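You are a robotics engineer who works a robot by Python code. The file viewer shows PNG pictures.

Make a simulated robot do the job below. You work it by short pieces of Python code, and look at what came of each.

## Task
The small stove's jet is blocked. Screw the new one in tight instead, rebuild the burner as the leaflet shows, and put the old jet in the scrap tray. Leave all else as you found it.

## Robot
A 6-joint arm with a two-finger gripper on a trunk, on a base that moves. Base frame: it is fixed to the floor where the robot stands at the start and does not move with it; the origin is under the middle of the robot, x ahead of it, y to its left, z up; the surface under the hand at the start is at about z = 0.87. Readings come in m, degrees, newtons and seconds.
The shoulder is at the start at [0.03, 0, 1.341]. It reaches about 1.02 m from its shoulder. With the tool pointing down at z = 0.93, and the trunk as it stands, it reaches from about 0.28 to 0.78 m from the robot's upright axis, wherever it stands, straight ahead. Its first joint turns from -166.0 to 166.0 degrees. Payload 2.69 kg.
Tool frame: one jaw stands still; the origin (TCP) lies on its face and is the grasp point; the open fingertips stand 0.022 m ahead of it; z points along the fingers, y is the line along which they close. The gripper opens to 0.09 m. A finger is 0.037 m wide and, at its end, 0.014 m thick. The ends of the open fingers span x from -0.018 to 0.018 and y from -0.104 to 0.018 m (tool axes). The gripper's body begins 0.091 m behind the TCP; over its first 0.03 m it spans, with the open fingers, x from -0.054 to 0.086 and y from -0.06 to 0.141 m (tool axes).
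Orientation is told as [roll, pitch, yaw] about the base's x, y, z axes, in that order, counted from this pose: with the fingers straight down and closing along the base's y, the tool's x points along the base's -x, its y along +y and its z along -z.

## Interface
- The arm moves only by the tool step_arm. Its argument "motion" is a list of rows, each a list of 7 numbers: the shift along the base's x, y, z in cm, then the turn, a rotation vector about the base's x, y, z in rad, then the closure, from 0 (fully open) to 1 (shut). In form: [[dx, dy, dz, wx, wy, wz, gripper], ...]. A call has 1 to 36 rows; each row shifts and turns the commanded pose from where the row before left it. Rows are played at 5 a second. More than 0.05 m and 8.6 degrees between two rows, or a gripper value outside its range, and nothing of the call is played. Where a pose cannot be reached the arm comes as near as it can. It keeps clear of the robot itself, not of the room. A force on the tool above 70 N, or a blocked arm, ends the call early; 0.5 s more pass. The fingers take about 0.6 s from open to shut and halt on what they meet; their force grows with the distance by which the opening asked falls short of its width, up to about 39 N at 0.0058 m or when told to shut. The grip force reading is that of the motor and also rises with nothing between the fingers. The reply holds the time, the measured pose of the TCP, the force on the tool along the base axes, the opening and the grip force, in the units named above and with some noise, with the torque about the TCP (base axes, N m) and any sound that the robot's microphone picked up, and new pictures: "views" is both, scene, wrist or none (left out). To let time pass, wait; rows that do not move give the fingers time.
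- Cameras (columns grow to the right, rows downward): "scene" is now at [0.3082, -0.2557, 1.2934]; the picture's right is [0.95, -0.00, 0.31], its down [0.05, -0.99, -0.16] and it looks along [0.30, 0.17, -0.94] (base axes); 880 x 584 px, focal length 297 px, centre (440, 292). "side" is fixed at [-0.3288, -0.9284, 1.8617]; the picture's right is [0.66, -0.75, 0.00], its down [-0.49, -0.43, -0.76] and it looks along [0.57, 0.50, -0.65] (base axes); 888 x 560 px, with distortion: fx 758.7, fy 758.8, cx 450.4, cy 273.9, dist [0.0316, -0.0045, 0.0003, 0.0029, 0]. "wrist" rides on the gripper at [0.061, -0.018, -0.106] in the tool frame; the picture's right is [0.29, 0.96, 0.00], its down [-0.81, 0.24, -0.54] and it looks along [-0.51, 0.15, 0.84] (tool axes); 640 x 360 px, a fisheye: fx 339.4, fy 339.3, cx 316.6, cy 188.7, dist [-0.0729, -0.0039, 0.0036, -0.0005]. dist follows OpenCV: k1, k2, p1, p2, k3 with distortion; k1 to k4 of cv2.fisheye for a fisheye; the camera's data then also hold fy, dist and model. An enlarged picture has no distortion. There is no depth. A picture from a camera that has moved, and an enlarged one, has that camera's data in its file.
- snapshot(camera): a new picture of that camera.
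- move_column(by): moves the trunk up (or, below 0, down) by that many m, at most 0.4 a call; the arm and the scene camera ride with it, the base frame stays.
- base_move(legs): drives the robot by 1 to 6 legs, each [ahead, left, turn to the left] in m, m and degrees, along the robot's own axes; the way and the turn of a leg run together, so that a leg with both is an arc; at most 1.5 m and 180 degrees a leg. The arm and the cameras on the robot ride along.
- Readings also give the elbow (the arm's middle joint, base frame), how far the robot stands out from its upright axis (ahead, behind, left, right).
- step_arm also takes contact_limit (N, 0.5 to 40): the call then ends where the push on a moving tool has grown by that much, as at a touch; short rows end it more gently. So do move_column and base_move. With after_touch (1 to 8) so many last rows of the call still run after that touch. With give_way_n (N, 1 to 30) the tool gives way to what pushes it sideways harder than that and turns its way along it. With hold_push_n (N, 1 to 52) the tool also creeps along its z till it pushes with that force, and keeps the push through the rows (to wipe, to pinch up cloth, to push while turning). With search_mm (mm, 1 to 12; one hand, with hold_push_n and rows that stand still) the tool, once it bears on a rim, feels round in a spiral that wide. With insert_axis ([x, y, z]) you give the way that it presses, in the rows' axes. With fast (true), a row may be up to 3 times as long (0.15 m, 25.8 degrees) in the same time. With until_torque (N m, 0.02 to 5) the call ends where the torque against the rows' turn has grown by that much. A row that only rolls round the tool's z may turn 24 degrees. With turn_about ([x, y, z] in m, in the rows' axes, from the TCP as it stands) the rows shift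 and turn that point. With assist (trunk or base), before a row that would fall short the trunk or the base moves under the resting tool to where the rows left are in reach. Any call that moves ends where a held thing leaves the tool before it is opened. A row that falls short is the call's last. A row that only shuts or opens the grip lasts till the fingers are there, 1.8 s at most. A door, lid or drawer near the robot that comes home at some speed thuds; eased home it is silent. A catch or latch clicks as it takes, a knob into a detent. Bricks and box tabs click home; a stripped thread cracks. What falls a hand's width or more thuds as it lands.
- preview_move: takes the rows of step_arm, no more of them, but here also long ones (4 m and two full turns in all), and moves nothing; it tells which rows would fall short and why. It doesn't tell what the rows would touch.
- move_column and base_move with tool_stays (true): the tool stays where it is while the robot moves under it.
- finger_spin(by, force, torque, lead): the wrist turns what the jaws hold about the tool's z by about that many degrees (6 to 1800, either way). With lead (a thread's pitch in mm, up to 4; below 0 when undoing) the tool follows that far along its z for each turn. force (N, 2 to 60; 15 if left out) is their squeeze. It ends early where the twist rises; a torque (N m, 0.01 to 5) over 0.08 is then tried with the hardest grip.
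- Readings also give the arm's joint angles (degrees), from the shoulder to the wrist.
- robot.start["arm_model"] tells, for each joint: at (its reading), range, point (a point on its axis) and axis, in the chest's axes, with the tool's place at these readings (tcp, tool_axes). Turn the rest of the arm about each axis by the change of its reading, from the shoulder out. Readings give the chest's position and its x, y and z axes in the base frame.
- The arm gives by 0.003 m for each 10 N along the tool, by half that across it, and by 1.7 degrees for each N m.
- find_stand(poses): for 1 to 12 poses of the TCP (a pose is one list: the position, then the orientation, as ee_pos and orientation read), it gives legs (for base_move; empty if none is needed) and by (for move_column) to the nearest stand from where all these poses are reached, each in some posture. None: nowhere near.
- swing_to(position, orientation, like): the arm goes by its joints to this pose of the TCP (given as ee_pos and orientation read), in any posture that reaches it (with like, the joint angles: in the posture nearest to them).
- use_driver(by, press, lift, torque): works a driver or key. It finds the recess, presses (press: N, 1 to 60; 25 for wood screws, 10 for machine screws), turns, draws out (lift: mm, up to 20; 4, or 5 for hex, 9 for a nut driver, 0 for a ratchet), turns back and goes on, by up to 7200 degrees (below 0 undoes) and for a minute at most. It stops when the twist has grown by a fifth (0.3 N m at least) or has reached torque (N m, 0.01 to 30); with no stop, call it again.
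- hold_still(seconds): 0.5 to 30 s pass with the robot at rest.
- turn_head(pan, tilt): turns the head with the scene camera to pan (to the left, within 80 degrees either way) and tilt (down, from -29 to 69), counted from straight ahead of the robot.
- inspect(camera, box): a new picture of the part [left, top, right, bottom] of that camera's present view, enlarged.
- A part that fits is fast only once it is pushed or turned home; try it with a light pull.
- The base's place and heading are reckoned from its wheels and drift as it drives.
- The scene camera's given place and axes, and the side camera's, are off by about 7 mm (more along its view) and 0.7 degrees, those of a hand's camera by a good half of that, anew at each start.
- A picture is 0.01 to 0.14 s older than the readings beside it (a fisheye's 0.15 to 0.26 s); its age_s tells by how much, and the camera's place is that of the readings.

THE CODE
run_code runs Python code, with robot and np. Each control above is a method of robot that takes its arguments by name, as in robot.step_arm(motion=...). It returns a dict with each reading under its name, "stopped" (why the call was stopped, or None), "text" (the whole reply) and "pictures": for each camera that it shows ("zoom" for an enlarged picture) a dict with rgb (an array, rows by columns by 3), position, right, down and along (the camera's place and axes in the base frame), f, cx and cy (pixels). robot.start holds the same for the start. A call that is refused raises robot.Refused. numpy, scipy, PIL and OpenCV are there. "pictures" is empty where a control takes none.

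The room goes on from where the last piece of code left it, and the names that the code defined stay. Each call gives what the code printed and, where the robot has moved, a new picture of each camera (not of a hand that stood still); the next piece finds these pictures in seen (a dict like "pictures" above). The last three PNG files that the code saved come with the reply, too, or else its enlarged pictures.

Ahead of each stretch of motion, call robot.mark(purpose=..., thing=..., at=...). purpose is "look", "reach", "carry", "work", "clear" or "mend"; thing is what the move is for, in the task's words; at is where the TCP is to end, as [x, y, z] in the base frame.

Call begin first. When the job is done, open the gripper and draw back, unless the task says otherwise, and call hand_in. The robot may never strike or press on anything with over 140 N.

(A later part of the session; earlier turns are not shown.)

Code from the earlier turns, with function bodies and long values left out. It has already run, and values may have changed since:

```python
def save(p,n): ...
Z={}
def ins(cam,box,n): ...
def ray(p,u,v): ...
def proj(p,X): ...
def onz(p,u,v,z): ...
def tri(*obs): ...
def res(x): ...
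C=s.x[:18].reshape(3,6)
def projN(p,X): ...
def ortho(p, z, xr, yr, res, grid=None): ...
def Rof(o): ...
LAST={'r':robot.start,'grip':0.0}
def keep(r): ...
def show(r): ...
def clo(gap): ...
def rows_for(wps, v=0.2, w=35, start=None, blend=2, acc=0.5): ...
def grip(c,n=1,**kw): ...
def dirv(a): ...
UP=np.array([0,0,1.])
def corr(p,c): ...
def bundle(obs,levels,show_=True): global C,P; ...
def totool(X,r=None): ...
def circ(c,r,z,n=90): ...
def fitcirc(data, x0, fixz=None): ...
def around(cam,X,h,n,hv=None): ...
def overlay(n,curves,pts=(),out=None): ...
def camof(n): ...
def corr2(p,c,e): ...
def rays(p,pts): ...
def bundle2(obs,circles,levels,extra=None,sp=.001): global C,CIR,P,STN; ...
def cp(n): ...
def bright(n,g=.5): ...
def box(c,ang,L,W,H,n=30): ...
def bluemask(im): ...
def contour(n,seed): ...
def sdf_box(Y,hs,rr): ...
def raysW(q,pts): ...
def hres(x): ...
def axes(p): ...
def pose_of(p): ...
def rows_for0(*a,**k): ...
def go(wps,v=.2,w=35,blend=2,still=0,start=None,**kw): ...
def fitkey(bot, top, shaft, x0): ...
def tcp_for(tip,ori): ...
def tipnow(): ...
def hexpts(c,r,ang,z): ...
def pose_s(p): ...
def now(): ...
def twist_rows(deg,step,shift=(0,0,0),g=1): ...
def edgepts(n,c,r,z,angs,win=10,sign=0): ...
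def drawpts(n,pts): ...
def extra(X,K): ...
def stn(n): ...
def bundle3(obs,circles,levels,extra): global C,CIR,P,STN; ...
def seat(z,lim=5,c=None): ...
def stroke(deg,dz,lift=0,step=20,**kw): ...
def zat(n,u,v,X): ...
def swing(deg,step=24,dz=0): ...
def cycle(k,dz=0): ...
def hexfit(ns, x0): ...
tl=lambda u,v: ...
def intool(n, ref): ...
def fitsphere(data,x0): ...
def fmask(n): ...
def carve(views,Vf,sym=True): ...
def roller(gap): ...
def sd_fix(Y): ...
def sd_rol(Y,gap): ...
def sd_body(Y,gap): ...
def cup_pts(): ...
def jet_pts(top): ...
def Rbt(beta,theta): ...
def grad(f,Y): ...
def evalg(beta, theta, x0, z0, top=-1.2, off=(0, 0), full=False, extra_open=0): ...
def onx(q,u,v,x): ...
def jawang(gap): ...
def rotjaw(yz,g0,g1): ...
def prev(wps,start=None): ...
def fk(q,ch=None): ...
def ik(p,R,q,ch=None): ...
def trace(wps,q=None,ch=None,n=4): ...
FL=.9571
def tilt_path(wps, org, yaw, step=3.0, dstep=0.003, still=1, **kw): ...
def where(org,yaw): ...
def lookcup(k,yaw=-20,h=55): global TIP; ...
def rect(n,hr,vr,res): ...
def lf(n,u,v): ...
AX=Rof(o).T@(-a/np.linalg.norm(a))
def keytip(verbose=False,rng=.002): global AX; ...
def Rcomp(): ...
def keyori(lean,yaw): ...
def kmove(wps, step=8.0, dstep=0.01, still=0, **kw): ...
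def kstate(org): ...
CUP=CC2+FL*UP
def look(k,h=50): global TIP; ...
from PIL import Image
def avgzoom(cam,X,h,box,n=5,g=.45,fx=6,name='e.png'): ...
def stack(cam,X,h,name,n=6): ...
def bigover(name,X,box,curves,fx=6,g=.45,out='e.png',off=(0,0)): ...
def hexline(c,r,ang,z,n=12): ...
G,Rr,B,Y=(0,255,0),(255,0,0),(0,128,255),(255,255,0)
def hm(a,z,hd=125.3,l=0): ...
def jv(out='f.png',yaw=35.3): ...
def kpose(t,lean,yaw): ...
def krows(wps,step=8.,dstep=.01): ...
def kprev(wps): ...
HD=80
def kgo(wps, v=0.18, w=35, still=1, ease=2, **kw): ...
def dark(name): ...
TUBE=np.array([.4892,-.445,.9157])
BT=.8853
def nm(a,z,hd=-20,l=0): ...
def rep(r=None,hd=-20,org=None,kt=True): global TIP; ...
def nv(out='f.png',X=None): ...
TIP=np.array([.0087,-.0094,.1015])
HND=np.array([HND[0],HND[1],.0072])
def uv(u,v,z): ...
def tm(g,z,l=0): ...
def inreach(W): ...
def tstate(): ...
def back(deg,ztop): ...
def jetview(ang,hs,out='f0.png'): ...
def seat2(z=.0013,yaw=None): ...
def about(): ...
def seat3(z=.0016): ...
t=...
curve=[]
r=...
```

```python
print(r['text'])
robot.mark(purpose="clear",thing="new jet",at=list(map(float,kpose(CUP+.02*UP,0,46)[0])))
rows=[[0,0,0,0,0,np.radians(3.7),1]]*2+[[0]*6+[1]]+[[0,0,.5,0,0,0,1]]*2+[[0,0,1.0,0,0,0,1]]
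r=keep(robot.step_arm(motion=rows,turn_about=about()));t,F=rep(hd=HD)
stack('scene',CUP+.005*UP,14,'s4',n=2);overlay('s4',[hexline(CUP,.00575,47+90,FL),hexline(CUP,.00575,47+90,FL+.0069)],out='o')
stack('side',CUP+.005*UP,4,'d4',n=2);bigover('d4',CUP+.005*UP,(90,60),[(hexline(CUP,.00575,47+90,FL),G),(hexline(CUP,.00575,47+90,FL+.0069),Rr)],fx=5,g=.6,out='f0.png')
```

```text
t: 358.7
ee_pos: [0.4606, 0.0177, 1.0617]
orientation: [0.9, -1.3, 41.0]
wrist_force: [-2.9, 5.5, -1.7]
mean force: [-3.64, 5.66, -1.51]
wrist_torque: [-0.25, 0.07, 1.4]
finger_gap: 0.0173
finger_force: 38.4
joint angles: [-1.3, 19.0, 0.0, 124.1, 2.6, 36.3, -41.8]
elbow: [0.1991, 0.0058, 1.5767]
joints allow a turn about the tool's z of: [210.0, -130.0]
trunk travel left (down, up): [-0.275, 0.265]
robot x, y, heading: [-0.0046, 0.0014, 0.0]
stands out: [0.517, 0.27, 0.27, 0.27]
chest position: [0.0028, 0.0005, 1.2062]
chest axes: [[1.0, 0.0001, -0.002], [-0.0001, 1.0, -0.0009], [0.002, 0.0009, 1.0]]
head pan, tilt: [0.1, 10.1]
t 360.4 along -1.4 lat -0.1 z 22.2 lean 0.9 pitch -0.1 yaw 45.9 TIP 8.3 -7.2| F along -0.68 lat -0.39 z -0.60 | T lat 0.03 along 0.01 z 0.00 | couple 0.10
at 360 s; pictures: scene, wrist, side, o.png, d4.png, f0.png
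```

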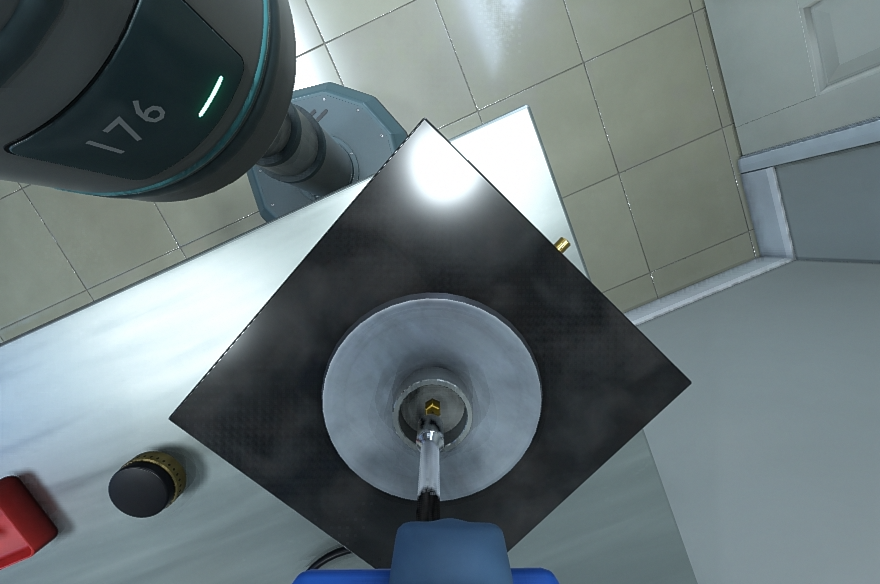

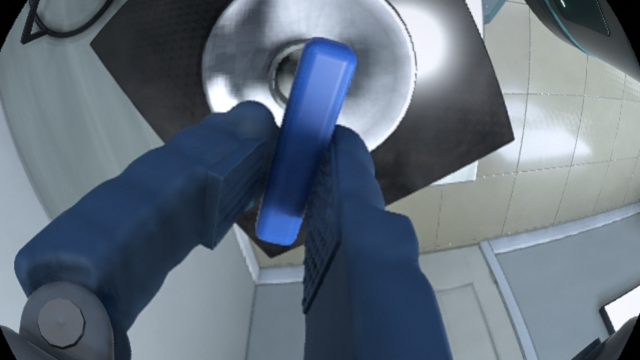

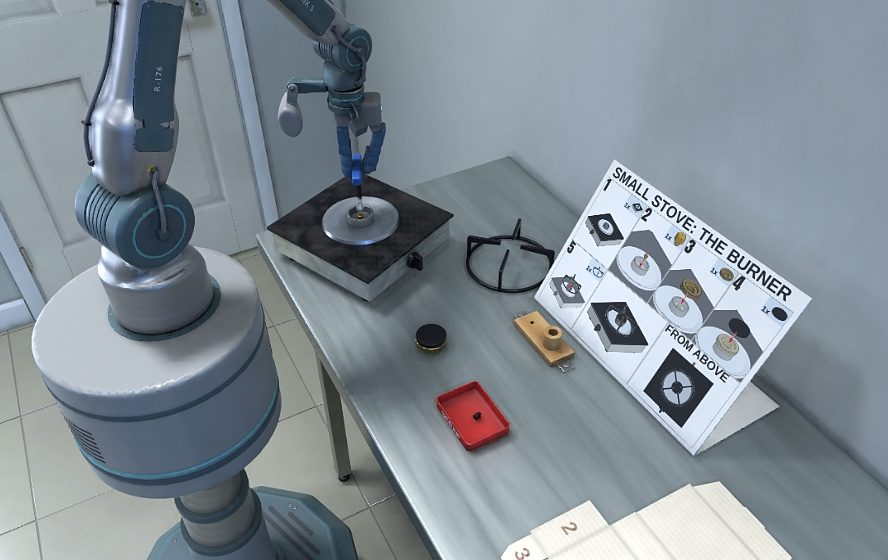

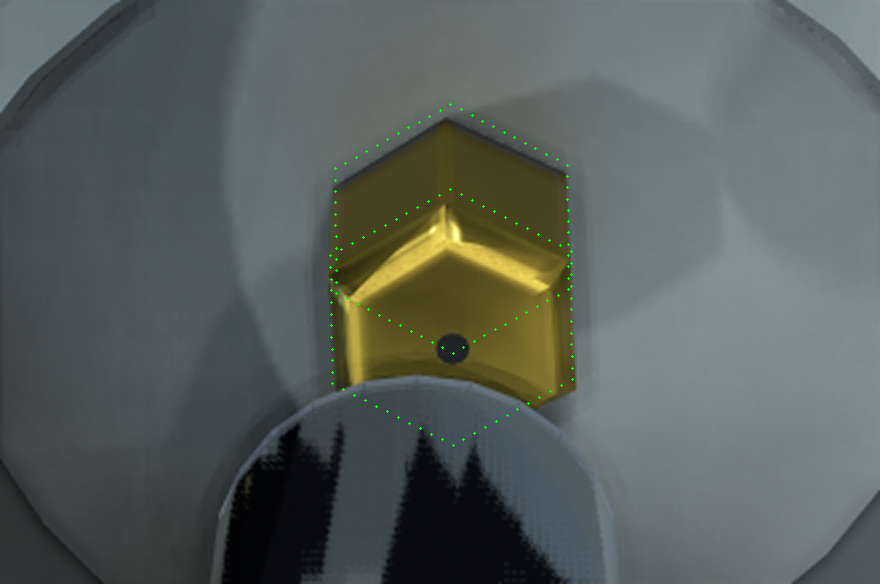

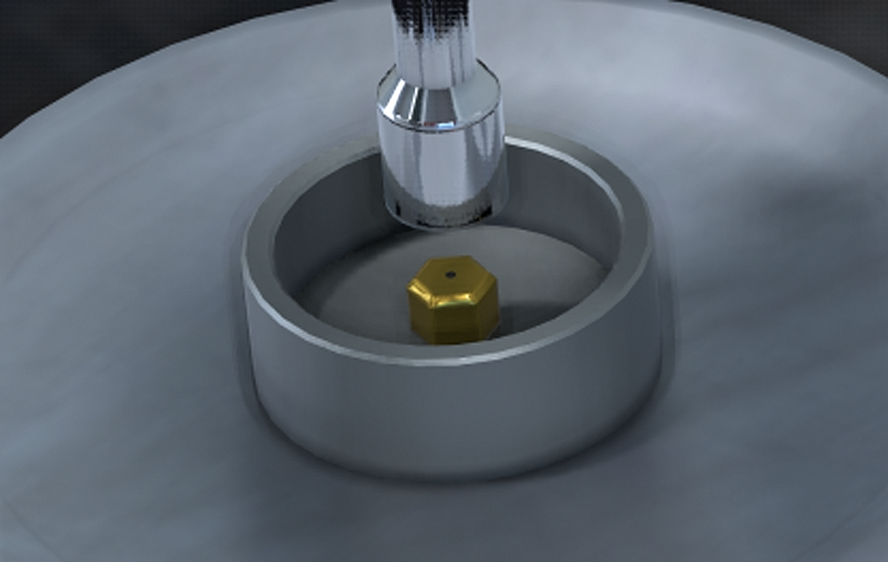

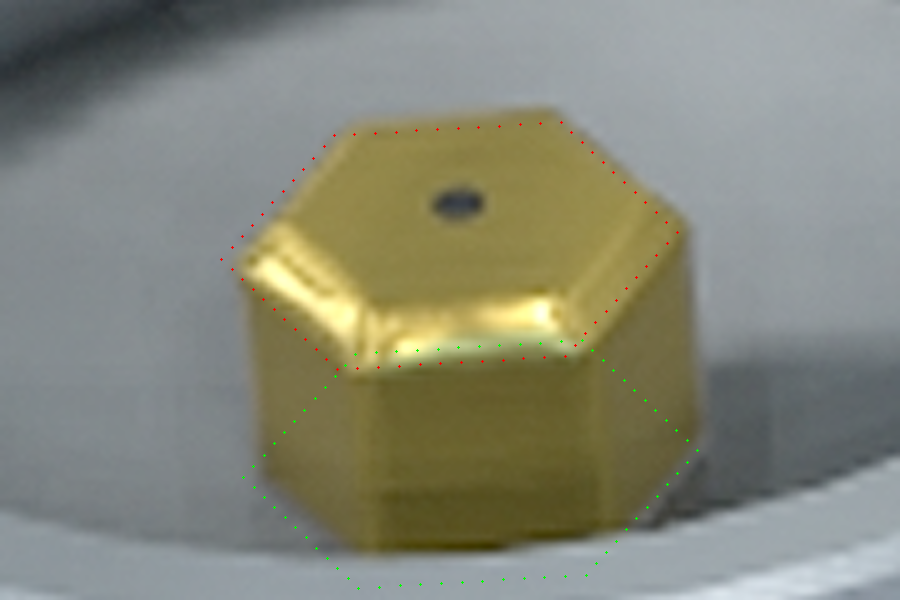

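```python
import inspect as _i
for cam,n in(('side','d0'),('scene','s0'),('wrist','w0')):
    p=robot.snapshot(camera=cam)['pictures'][cam];Z[n]=p;Image.fromarray(p['rgb']).save(n+'.png')
rep();print(TIP,HND,AX,now());print(LAST['r']['text'])
print(C)
```

```text
t 360.4 along 0.1 lat 1.4 z 22.2 lean 0.9 pitch -0.1 yaw 45.9 TIP 8.3 -7.2| F along -0.26 lat 0.73 z -0.60 | T lat -0.01 along 0.03 z 0.00 | couple 0.02
[ 0.0083 -0.0072  0.1015] [ 0.0058 -0.007   0.0072] [ 0.0257 -0.0025  0.9997] (array([0.4598, 0.014 , 1.0811]), array([ 1.0202, -1.5318, 45.8785]))
t: 360.4
ee_pos: [0.46, 0.016, 1.0811]
orientation: [1.1, -1.6, 45.9]
wrist_force: [-0.5, -0.6, -0.6]
wrist_torque: [0.03, 0.0, 0.0]
finger_gap: 0.0168
finger_force: 38.5
joint angles: [-1.0, 16.7, 0.0, 123.4, 2.9, 39.5, -47.2]
elbow: [0.1853, 0.0026, 1.584]
joints allow a turn about the tool's z of: [220.0, -120.0]
trunk travel left (down, up): [-0.275, 0.265]
robot x, y, heading: [-0.0046, 0.0014, 0.0]
stands out: [0.518, 0.27, 0.27, 0.27]
chest position: [0.004, 0.0006, 1.2052]
chest axes: [[1.0, 0.0, -0.0025], [0.0, 1.0, 0.0], [0.0025, 0.0, 1.0]]
head pan, tilt: [0.1, 10.1]
[[-0.0035 -0.0065 -0.0016  0.0003 -0.0014 -0.0137]
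 [-0.002  -0.0017 -0.0036 -0.0039 -0.0002 -0.0003]
 [ 0.0006 -0.      0.0017 -0.0019 -0.0021  0.0017]
 [-0.0024 -0.0041 -0.0019  0.0042 -0.0044 -0.0135]
 [-0.0029 -0.0049 -0.0011  0.0024 -0.0012 -0.0176]]
at 360 s; pictures: d0.png, s0.png, w0.png
```

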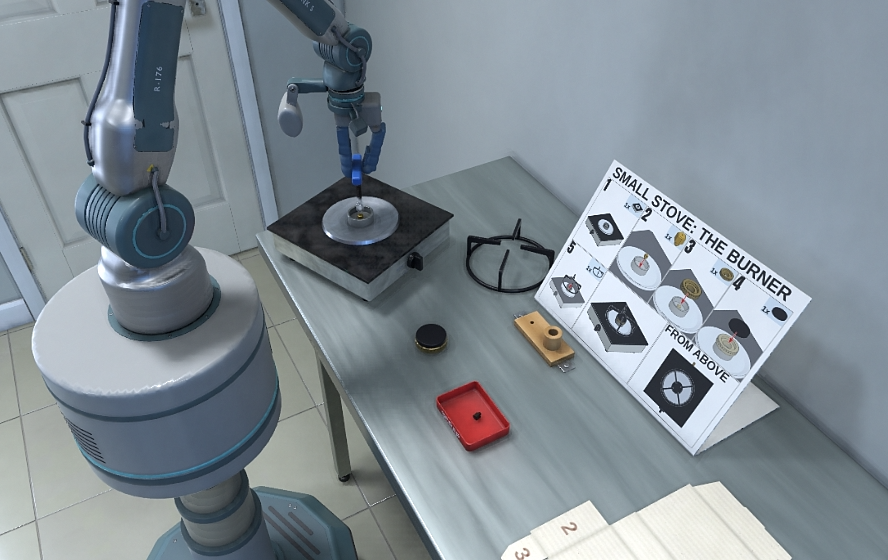

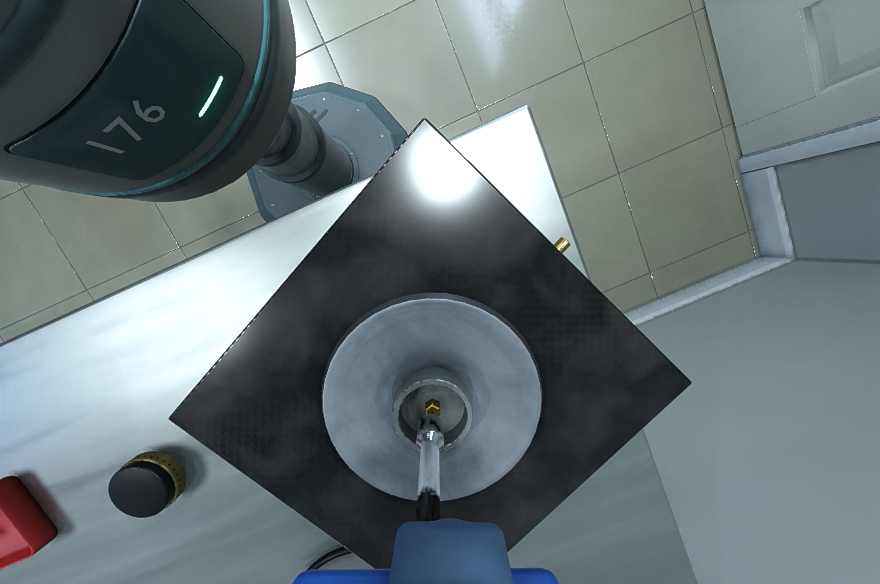

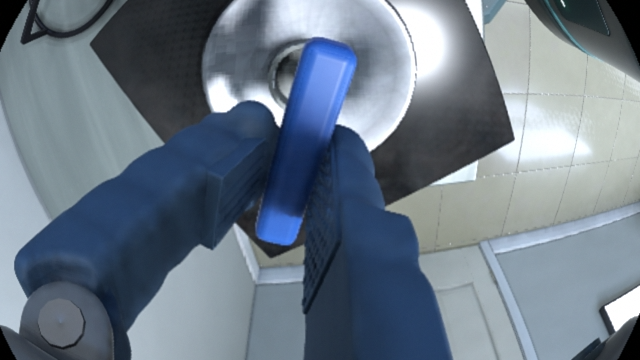

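```python
TB=np.array([TUBE[0],TUBE[1],0.9157])
t0=tipnow()
W=[(t0+[0,-.008,.018],0,46),(np.array([.466,-.10,1.003]),0,50),(np.array([.484,-.37,.985]),0,67),(TB+[0,0,.04],0,70),(TB+[0,0,.013],0,70)]
if inreach(W):
    robot.mark(purpose='carry',thing='socket key back to its holder',at=kpose(*W[-1])[0].round(4).tolist())
    r=kgo(W,v=.2,still=2)
    rep(org=TB)
    stack('scene',TB,45,'s1',3);around('side',TB+[0,0,.02],45,'d1')
```

```text
every row is in reach
17 rows, max turn 2.7082535796591203 max step 4.374558708853539
t 364.6 pos [0.483, -0.4362, 1.0323] ori [0.4, -1.3, 69.7] F [0.7, -0.3, -0.8] T [-0.03, 0.05, 0.01] gap 0.0168 gf 38.9 stopped None J [44.3, 43.6, 0.0, 84.4, 1.4, 52.6, -114.9]
    ['mean force: [0.01, -0.11, -1.17]', "joints allow a turn about the tool's z of: [280.0, -50.0]"]
t 364.6 along -0.5 lat 0.2 z 13.5 lean -0.2 pitch 0.1 yaw 69.7 TIP 8.2 -7.7| F along 0.05 lat 0.10 z -1.17 | T lat -0.04 along -0.05 z 0.01 | couple -0.04
at 365 s; pictures: scene, wrist, side, s1.png, d1.png
```

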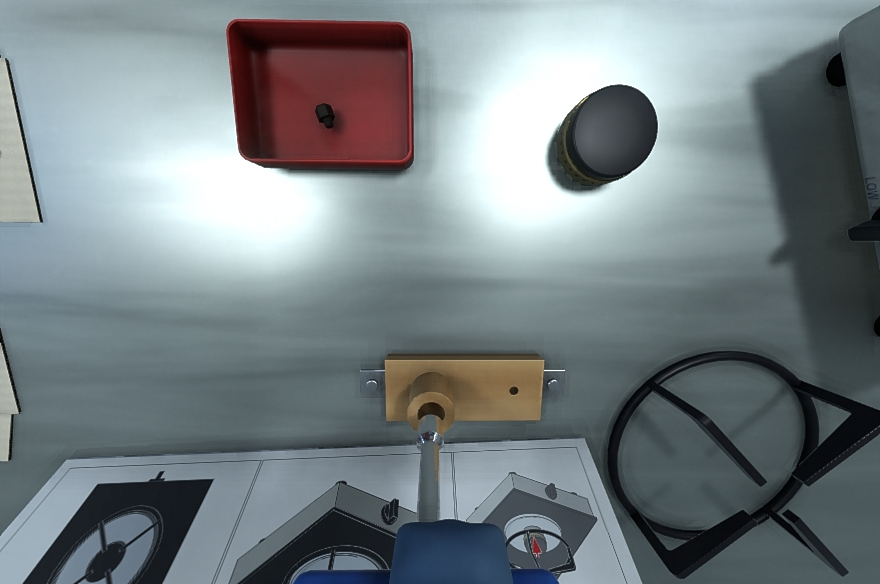

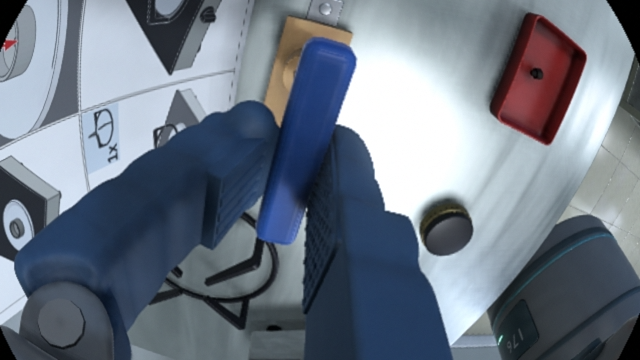

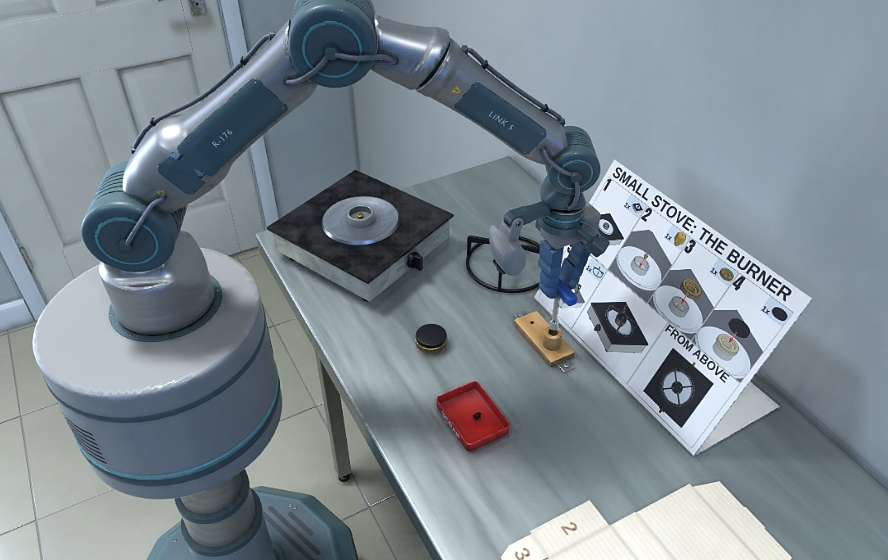

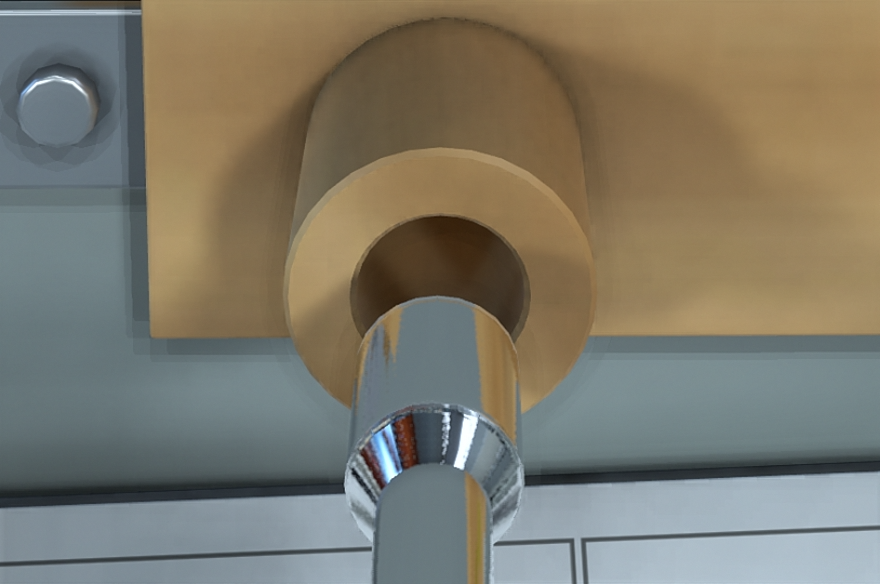

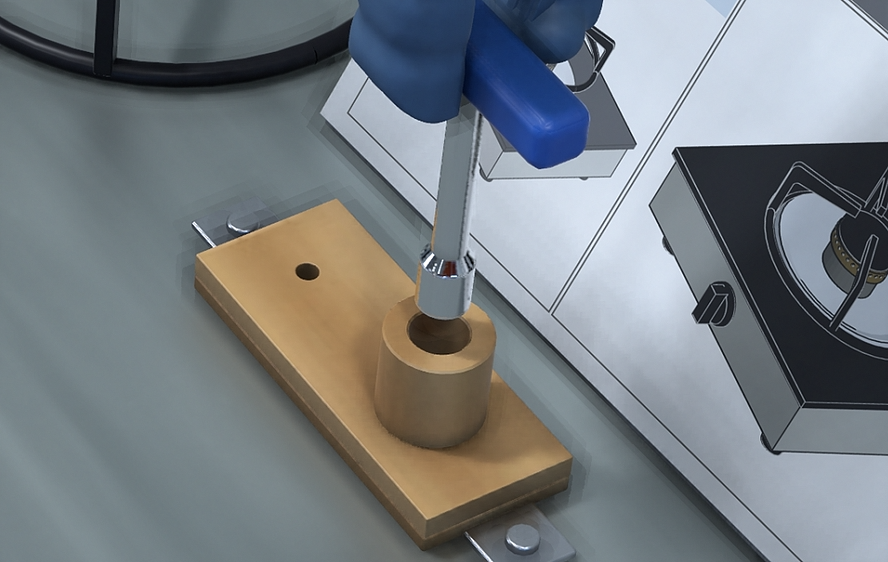

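```python
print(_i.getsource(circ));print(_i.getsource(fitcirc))
t=tipnow()
def cc(c,r,n=90):
    a=np.linspace(0,2*np.pi,n);return np.array(c)+r*np.stack([np.cos(a),np.sin(a),0*a],1)
overlay('s1',[cc(TB,.009),cc(TB,.0157),cc(t,.0078)],[TB,t],'o1')
q=cp('s1')
print((onz(q,(440,292),TB[2])-TB)*1000 if True else '')
print(t-TB)
```

```text
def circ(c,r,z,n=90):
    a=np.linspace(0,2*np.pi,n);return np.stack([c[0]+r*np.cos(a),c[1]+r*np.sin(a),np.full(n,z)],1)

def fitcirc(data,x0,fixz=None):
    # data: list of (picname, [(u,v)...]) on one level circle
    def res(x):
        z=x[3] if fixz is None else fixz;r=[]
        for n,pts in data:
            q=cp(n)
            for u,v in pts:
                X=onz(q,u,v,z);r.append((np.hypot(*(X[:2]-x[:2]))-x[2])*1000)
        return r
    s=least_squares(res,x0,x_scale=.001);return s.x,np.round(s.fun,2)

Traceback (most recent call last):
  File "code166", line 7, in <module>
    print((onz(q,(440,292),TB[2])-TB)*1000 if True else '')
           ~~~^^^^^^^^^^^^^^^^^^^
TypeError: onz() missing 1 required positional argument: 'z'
at 365 s; pictures: o1.png
```

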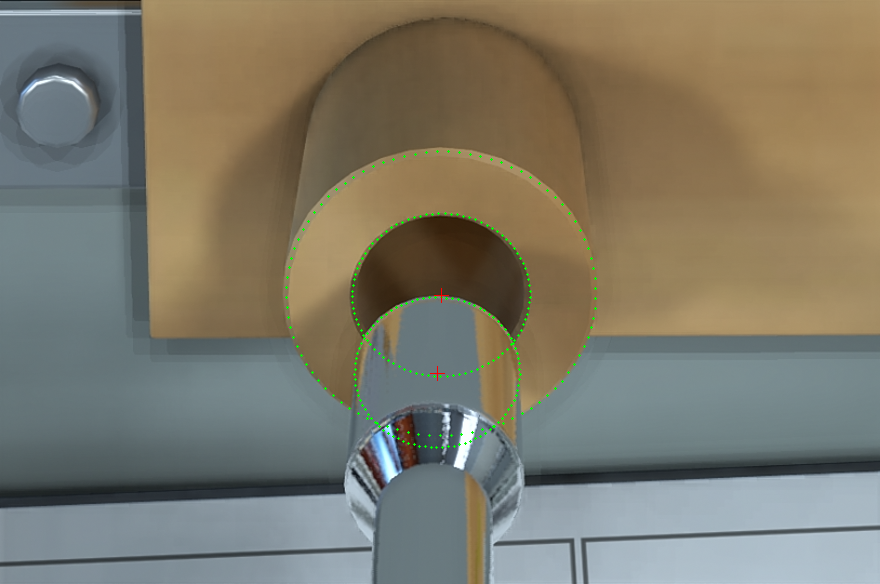

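```python
W=[(TB+[0,0,.002],0,70),(np.array([TB[0],TB[1],BT-.001]),0,70)]
robot.mark(purpose='carry',thing='socket key back to its holder',at=kpose(*W[-1])[0].round(4).tolist())
r=kgo(W,v=.025,still=0,ease=1,contact_limit=3)
rep(org=np.array([TB[0],TB[1],BT]),kt=False)
around('side',TB+[0,0,.04],50,'d1')
```

```text
10 rows, max turn 0.1982630834015613 max step 0.49920339761136967
t 366.0 pos [0.4859, -0.4352, 1.019] ori [0.4, -1.8, 70.2] F [-0.4, 0.4, -0.5] T [0.04, 0.02, 0.0] gap 0.0168 gf 38.8 stopped stopped in row 5: the force on the tool changed by as much as was asked; the commanded pose now lies on the row's line, as far along as the tool got J [44.4, 45.0, 0.0, 84.0, 1.9, 51.9, -115.8]
    ["joints allow a turn about the tool's z of: [280.0, -50.0]", "stopped in row 5: the force on the tool changed by as much as was asked; the commanded pose now lies on the row's line, as far along as the tool got"]
t 366.0 along 1.8 lat -1.7 z 31.1 lean -0.2 pitch -0.4 yaw 70.2 TIP 8.2 -7.7| F along -0.51 lat -0.24 z -0.50 | T lat -0.03 along 0.03 z 0.00 | couple 0.02
at 366 s; pictures: scene, wrist, side, d1.png
```

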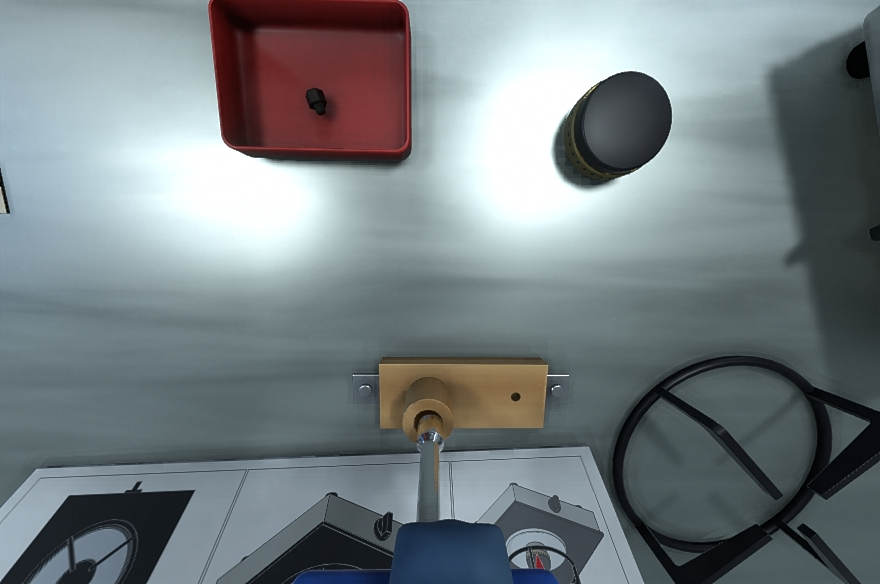

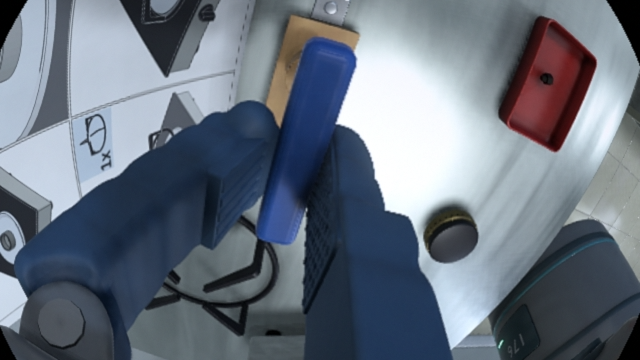

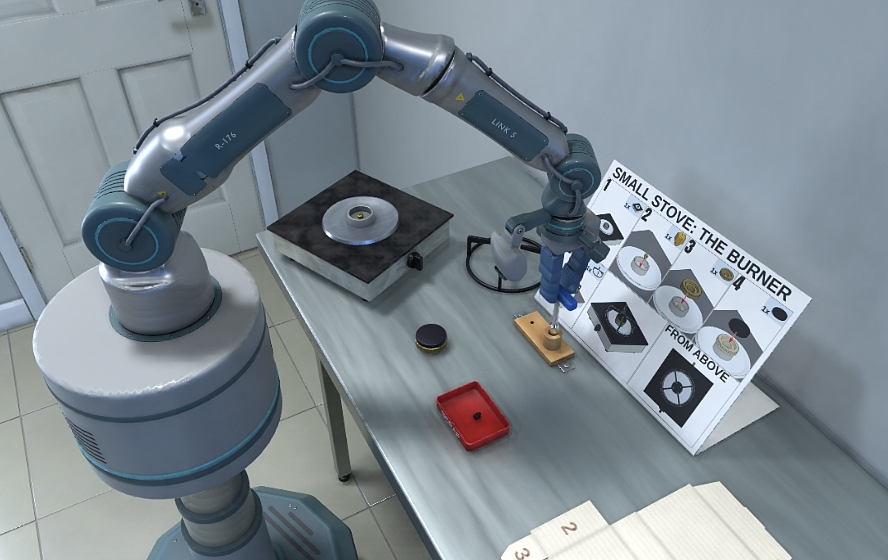

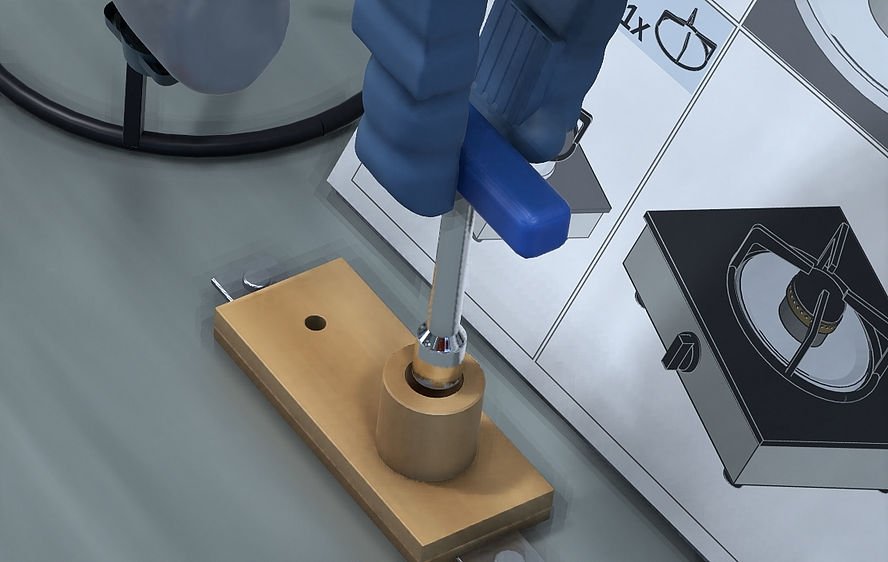

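```python
robot.mark(purpose='carry',thing='socket key back to its holder',at=kpose(TB+[0,0,.001],0,70)[0].round(4).tolist())
r=kgo([(TB+[0,0,.0012],0,70)],v=.02,still=1,ease=0)
rep(org=TB)
stack('scene',TB,45,'s1',2);t=tipnow();overlay('s1',[cc(TB,.009),cc(TB,.0157),cc(t,.0078)],[TB,t],'o1')
```

```text
2 rows, max turn 0.45465935831707455 max step 0.24986029005122817
t 366.5 pos [0.4848, -0.4375, 1.0206] ori [0.5, -1.4, 70.1] F [-0.7, -0.5, -0.5] T [-0.01, -0.03, -0.01] gap 0.0168 gf 39.1 stopped None J [44.3, 44.8, 0.0, 84.2, 1.4, 51.8, -115.4]
    ["joints allow a turn about the tool's z of: [280.0, -50.0]"]
t 366.5 along 1.7 lat 0.5 z 1.8 lean -0.6 pitch 0.1 yaw 70.2 TIP 8.4 -8.7| F along -0.49 lat 0.71 z -0.50 | T lat 0.03 along 0.00 z -0.01 | couple 0.08
at 367 s; pictures: scene, wrist, side, s1.png, o1.png
```

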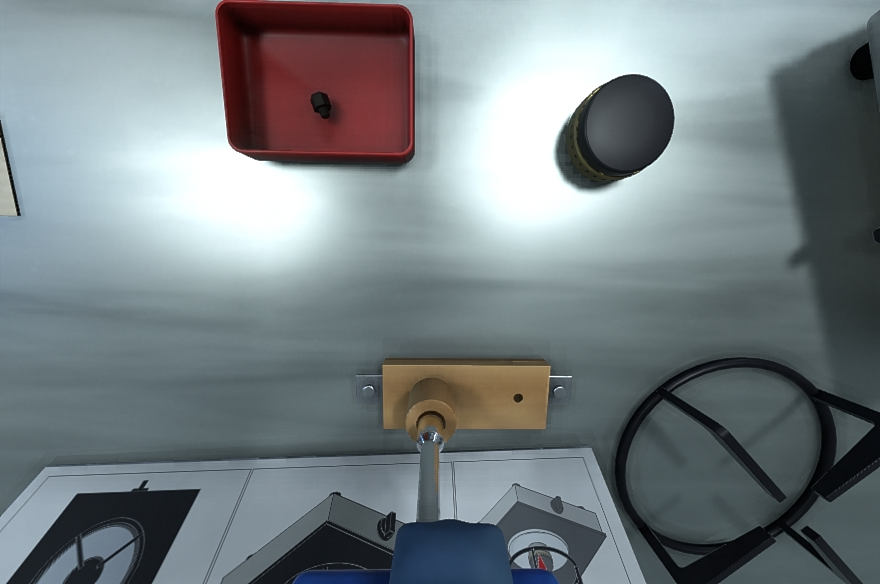

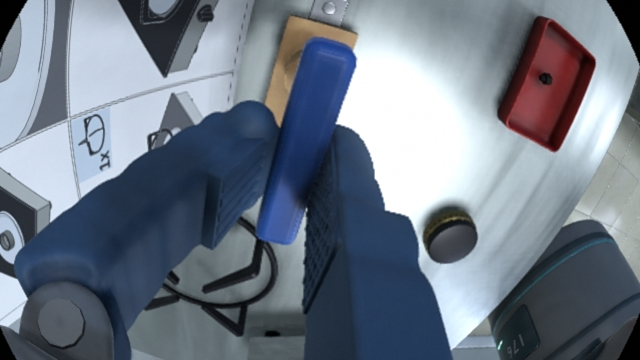

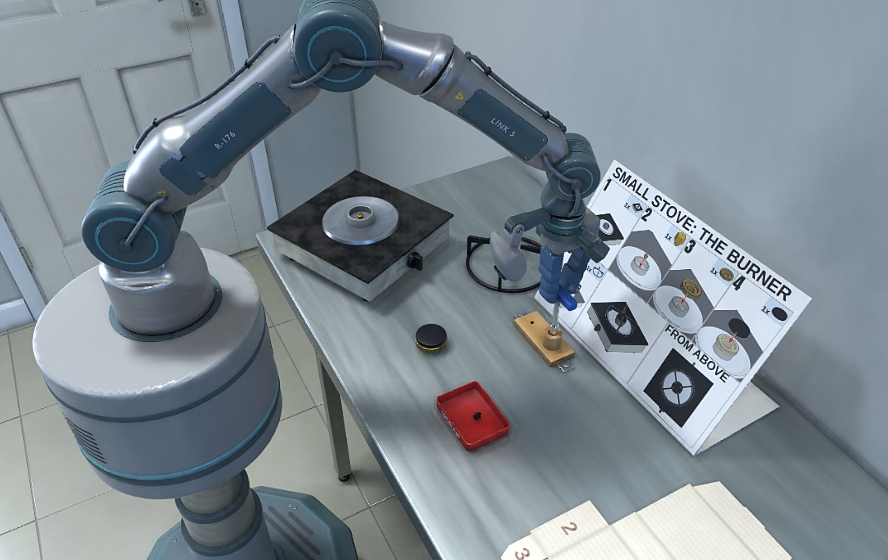

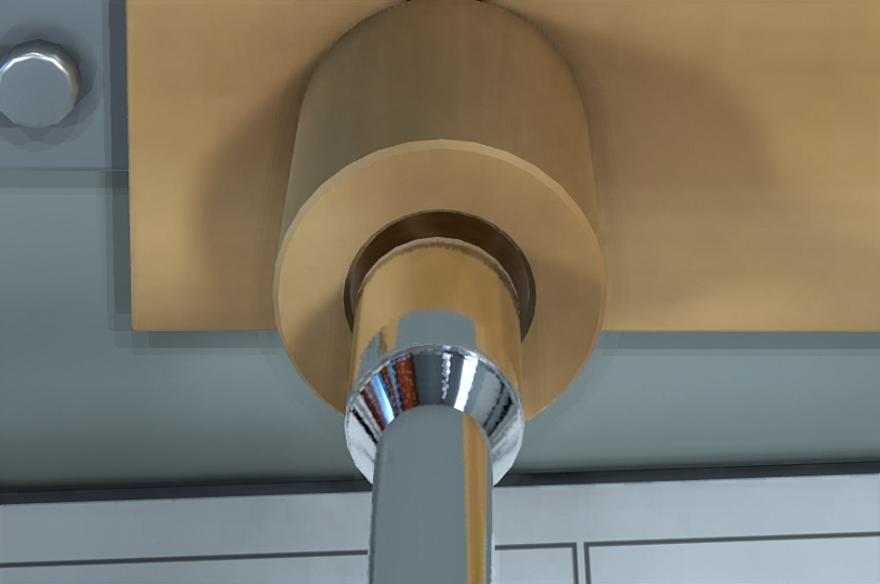

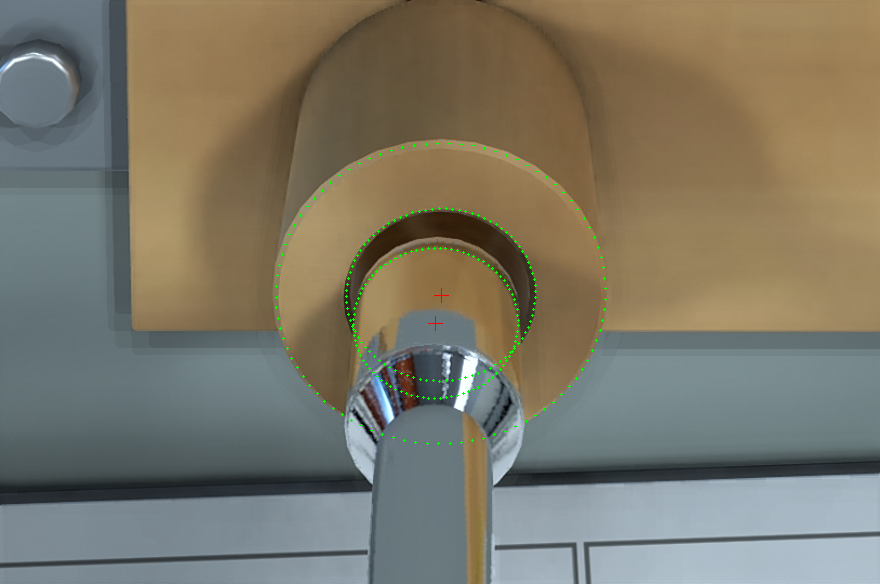

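```python
TIP=np.array([.0083,-.0077,.1015]);AX=(TIP-HND)/np.linalg.norm(TIP-HND)
b=-.0005*dirv(-20)
W=[(TB+b+[0,0,.0005],0,70),(TB+b+[0,0,-.004],0,70),(np.array([TB[0],TB[1],BT-.001])+b,0,70)]
robot.mark(purpose='carry',thing='socket key back to its holder',at=kpose(*W[-1])[0].round(4).tolist())
r=kgo(W,v=.018,still=0,ease=2,contact_limit=4)
rep(org=np.array([TB[0],TB[1],BT]),kt=False)
around('side',TB+[0,0,.04],50,'d1')
```

```text
12 rows, max turn 0.15806432577242238 max step 0.3504318807182494
t 369.2 pos [0.4828, -0.437, 0.9873] ori [0.4, -1.2, 69.7] F [1.8, 0.5, 1.7] T [0.01, -0.19, 0.02] gap 0.0168 gf 38.9 stopped None J [44.3, 47.3, 0.0, 85.2, 1.4, 48.3, -115.0]
    ["joints allow a turn about the tool's z of: [280.0, -50.0]"]
t 369.2 along -0.7 lat 0.1 z 0.0 lean -0.1 pitch 0.2 yaw 69.7 TIP 8.3 -7.7| F along 1.52 lat -1.09 z 1.70 | T lat 0.18 along 0.07 z 0.02 | couple 0.00
at 369 s; pictures: scene, wrist, side, d1.png
```

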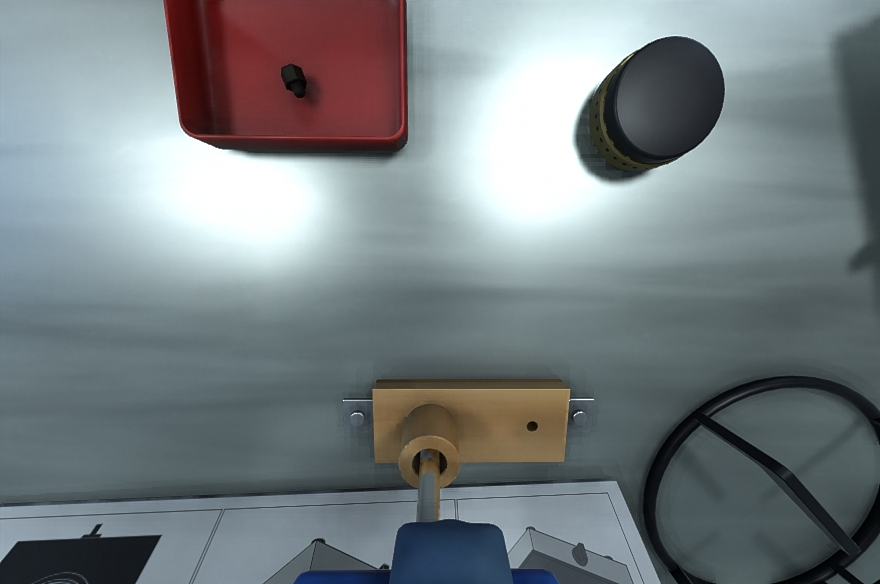

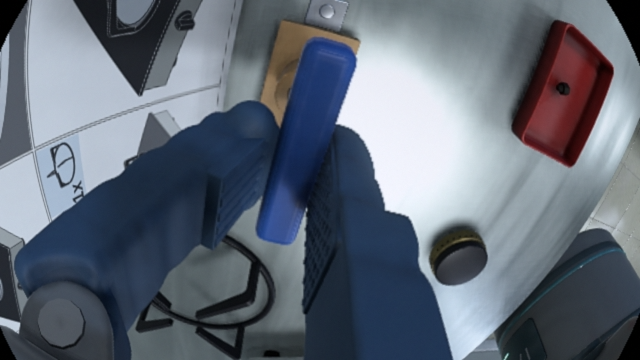

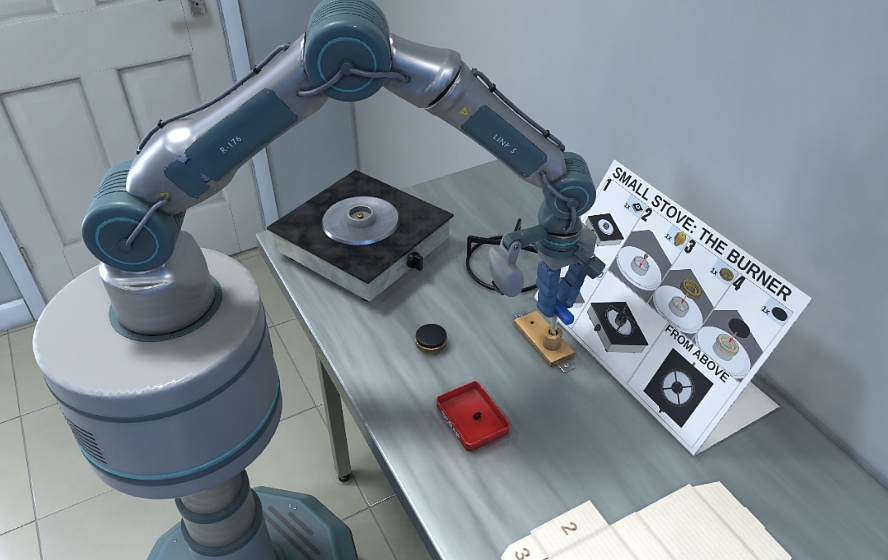

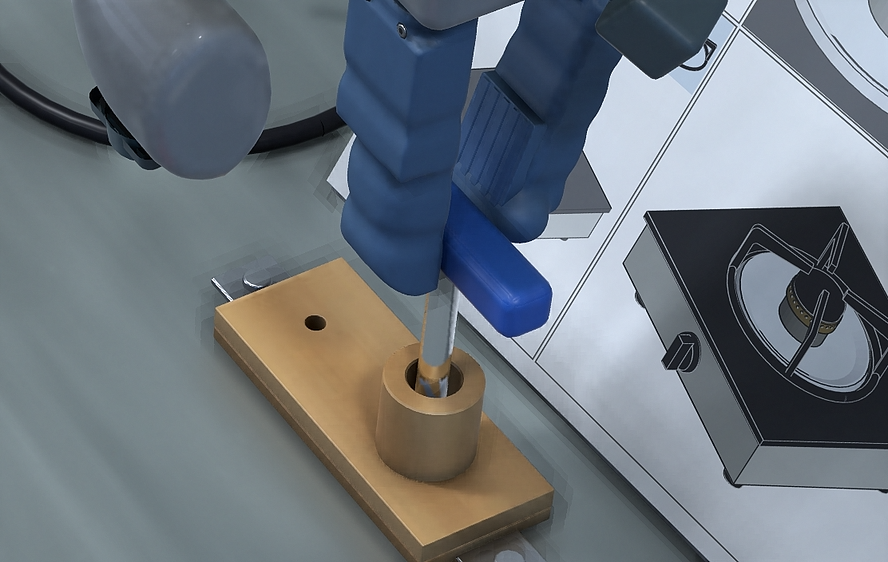

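```python
p,o=now()
robot.mark(purpose='clear',thing='socket key',at=(p+.005*dirv(160)+[0,0,.05]).round(4).tolist())
c=clo(.04);d=dirv(160)*.25
rows=[[0,0,0,0,0,0,clo(.024)],[0,0,0,0,0,0,clo(.032)],[0,0,0,0,0,0,c],[d[0],d[1],0,0,0,0,c],[d[0],d[1],.3,0,0,0,c],[0,0,1.2,0,0,0,c],[0,0,2,0,0,0,c],[0,0,1.5,0,0,0,c]]
r=keep(robot.step_arm(motion=rows));LAST['grip']=c;show(r)
around('side',TB+[0,0,.04],50,'d1')
q=cp('s0')
for uv in[(528,104),(590,275),(697,583),(640,425),(0,345),(370,178)]:
    X=onz(q,*uv,.869);print(uv,X,'u,v rel cup',(X-CUP)@dirv(-20),(X-CUP)@dirv(70))
```

```text
t 372.3 pos [0.4773, -0.4337, 1.0365] ori [0.6, -1.6, 69.8] F [1.2, 0.7, 0.4] T [0.0, -0.02, 0.02] gap 0.0398 gf 0.1 stopped None J [44.6, 42.7, 0.0, 85.3, 1.5, 53.0, -115.3]
    ["joints allow a turn about the tool's z of: [280.0, -50.0]"]
(528, 104) [0.3516 0.2252 0.869 ] u,v rel cup -0.17643229744253547 0.1672976982362973
(590, 275) [0.5052 0.1709 0.869 ] u,v rel cup -0.013546193184823859 0.16880311969612577
(697, 583) [0.8648 0.0385 0.869 ] u,v rel cup 0.36967002623963446 0.1674301633610457
(640, 425) [0.6624 0.1108 0.869 ] u,v rel cup 0.15470336071180388 0.16617751561867444
(0, 345) [ 0.1692 -0.2803  0.869 ] u,v rel cup -0.17499351975613162 -0.37010402557423244
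(370, 178) [0.3014 0.0818 0.869 ] u,v rel cup -0.17458101061056033 0.015392388224406531
at 372 s; pictures: scene, wrist, side, d1.png
```

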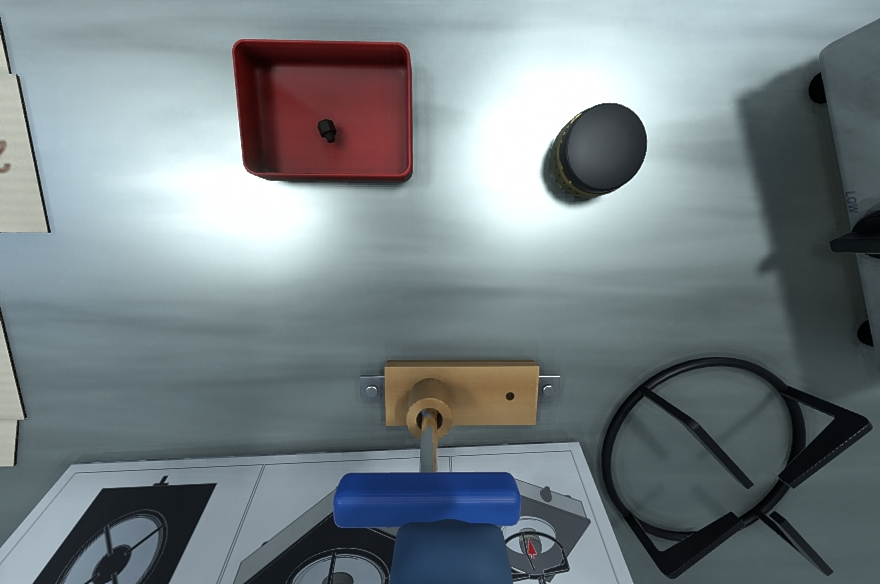

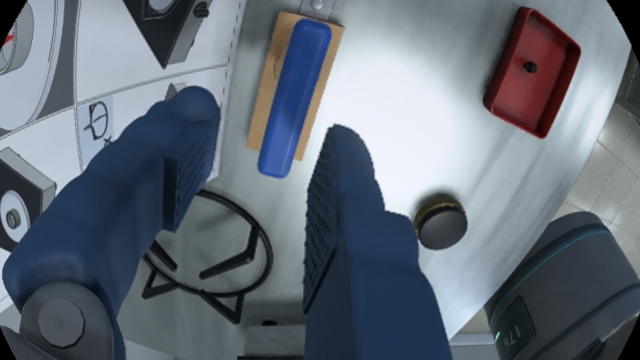

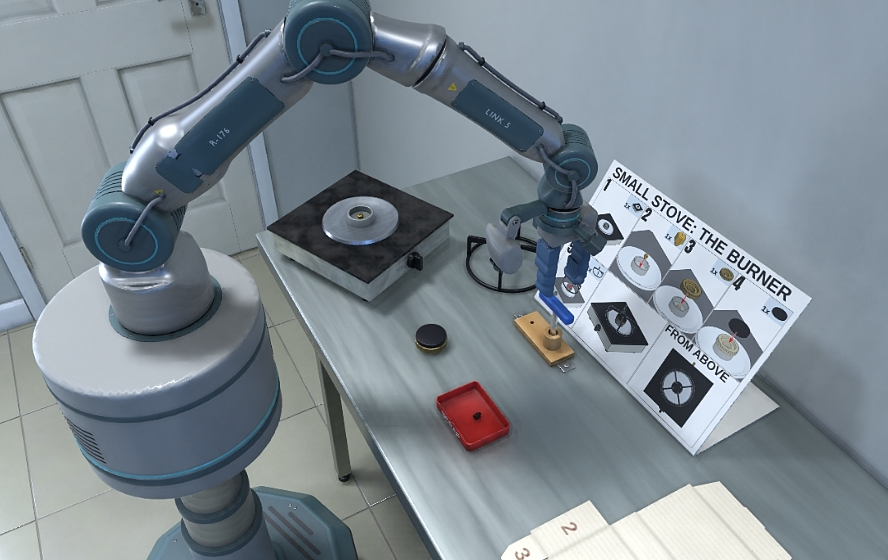

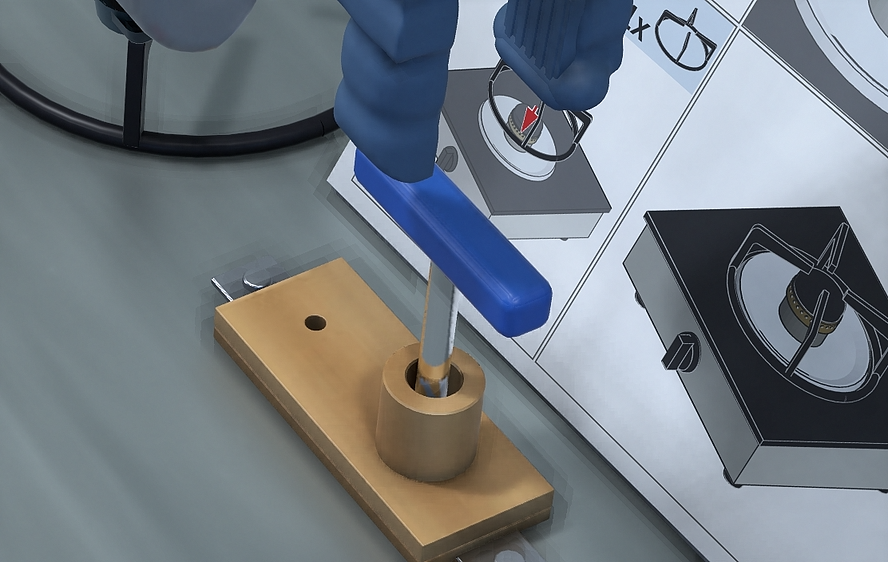

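```python
Z['s2']=seen['scene'];q=cp('s2')
for uv in[(809,88),(858,333)]:
    X=onz(q,*uv,.871);d=X-CUP;print(uv,X,'r',np.hypot(*d[:2]),'ang',np.degrees(np.arctan2(d[1],d[0])))
ins('scene',[760,10,880,130],'s3')
around('side',CUP+[0,0,-.03],130,'d2',90)
def cuppose(yaw,z,clear=0,lean=3,c=None):
    c=CUP if c is None else c
    # fixed face touches the cup's rim edge; TCP is z-0.9708 above the rim
    off=.0258+clear-(z-.9708)*np.tan(np.radians(lean))
    return np.array([c[0],c[1],z])+off*dirv(yaw+90),[lean,0,yaw]
prev([cuppose(70,1.02),cuppose(70,.976),cuppose(30,.98),cuppose(-10,.98),cuppose(-44,.98)])
```

```text
(809, 88) [ 0.3649 -0.1097  0.871 ] r 0.15114058018389617 ang -129.1119053559633
(858, 333) [ 0.5654 -0.095   0.871 ] r 0.14694205827685525 ang -44.2931203368178
every row is in reach
at 372 s; pictures: scene, wrist, side, s3.png, d2.png
```

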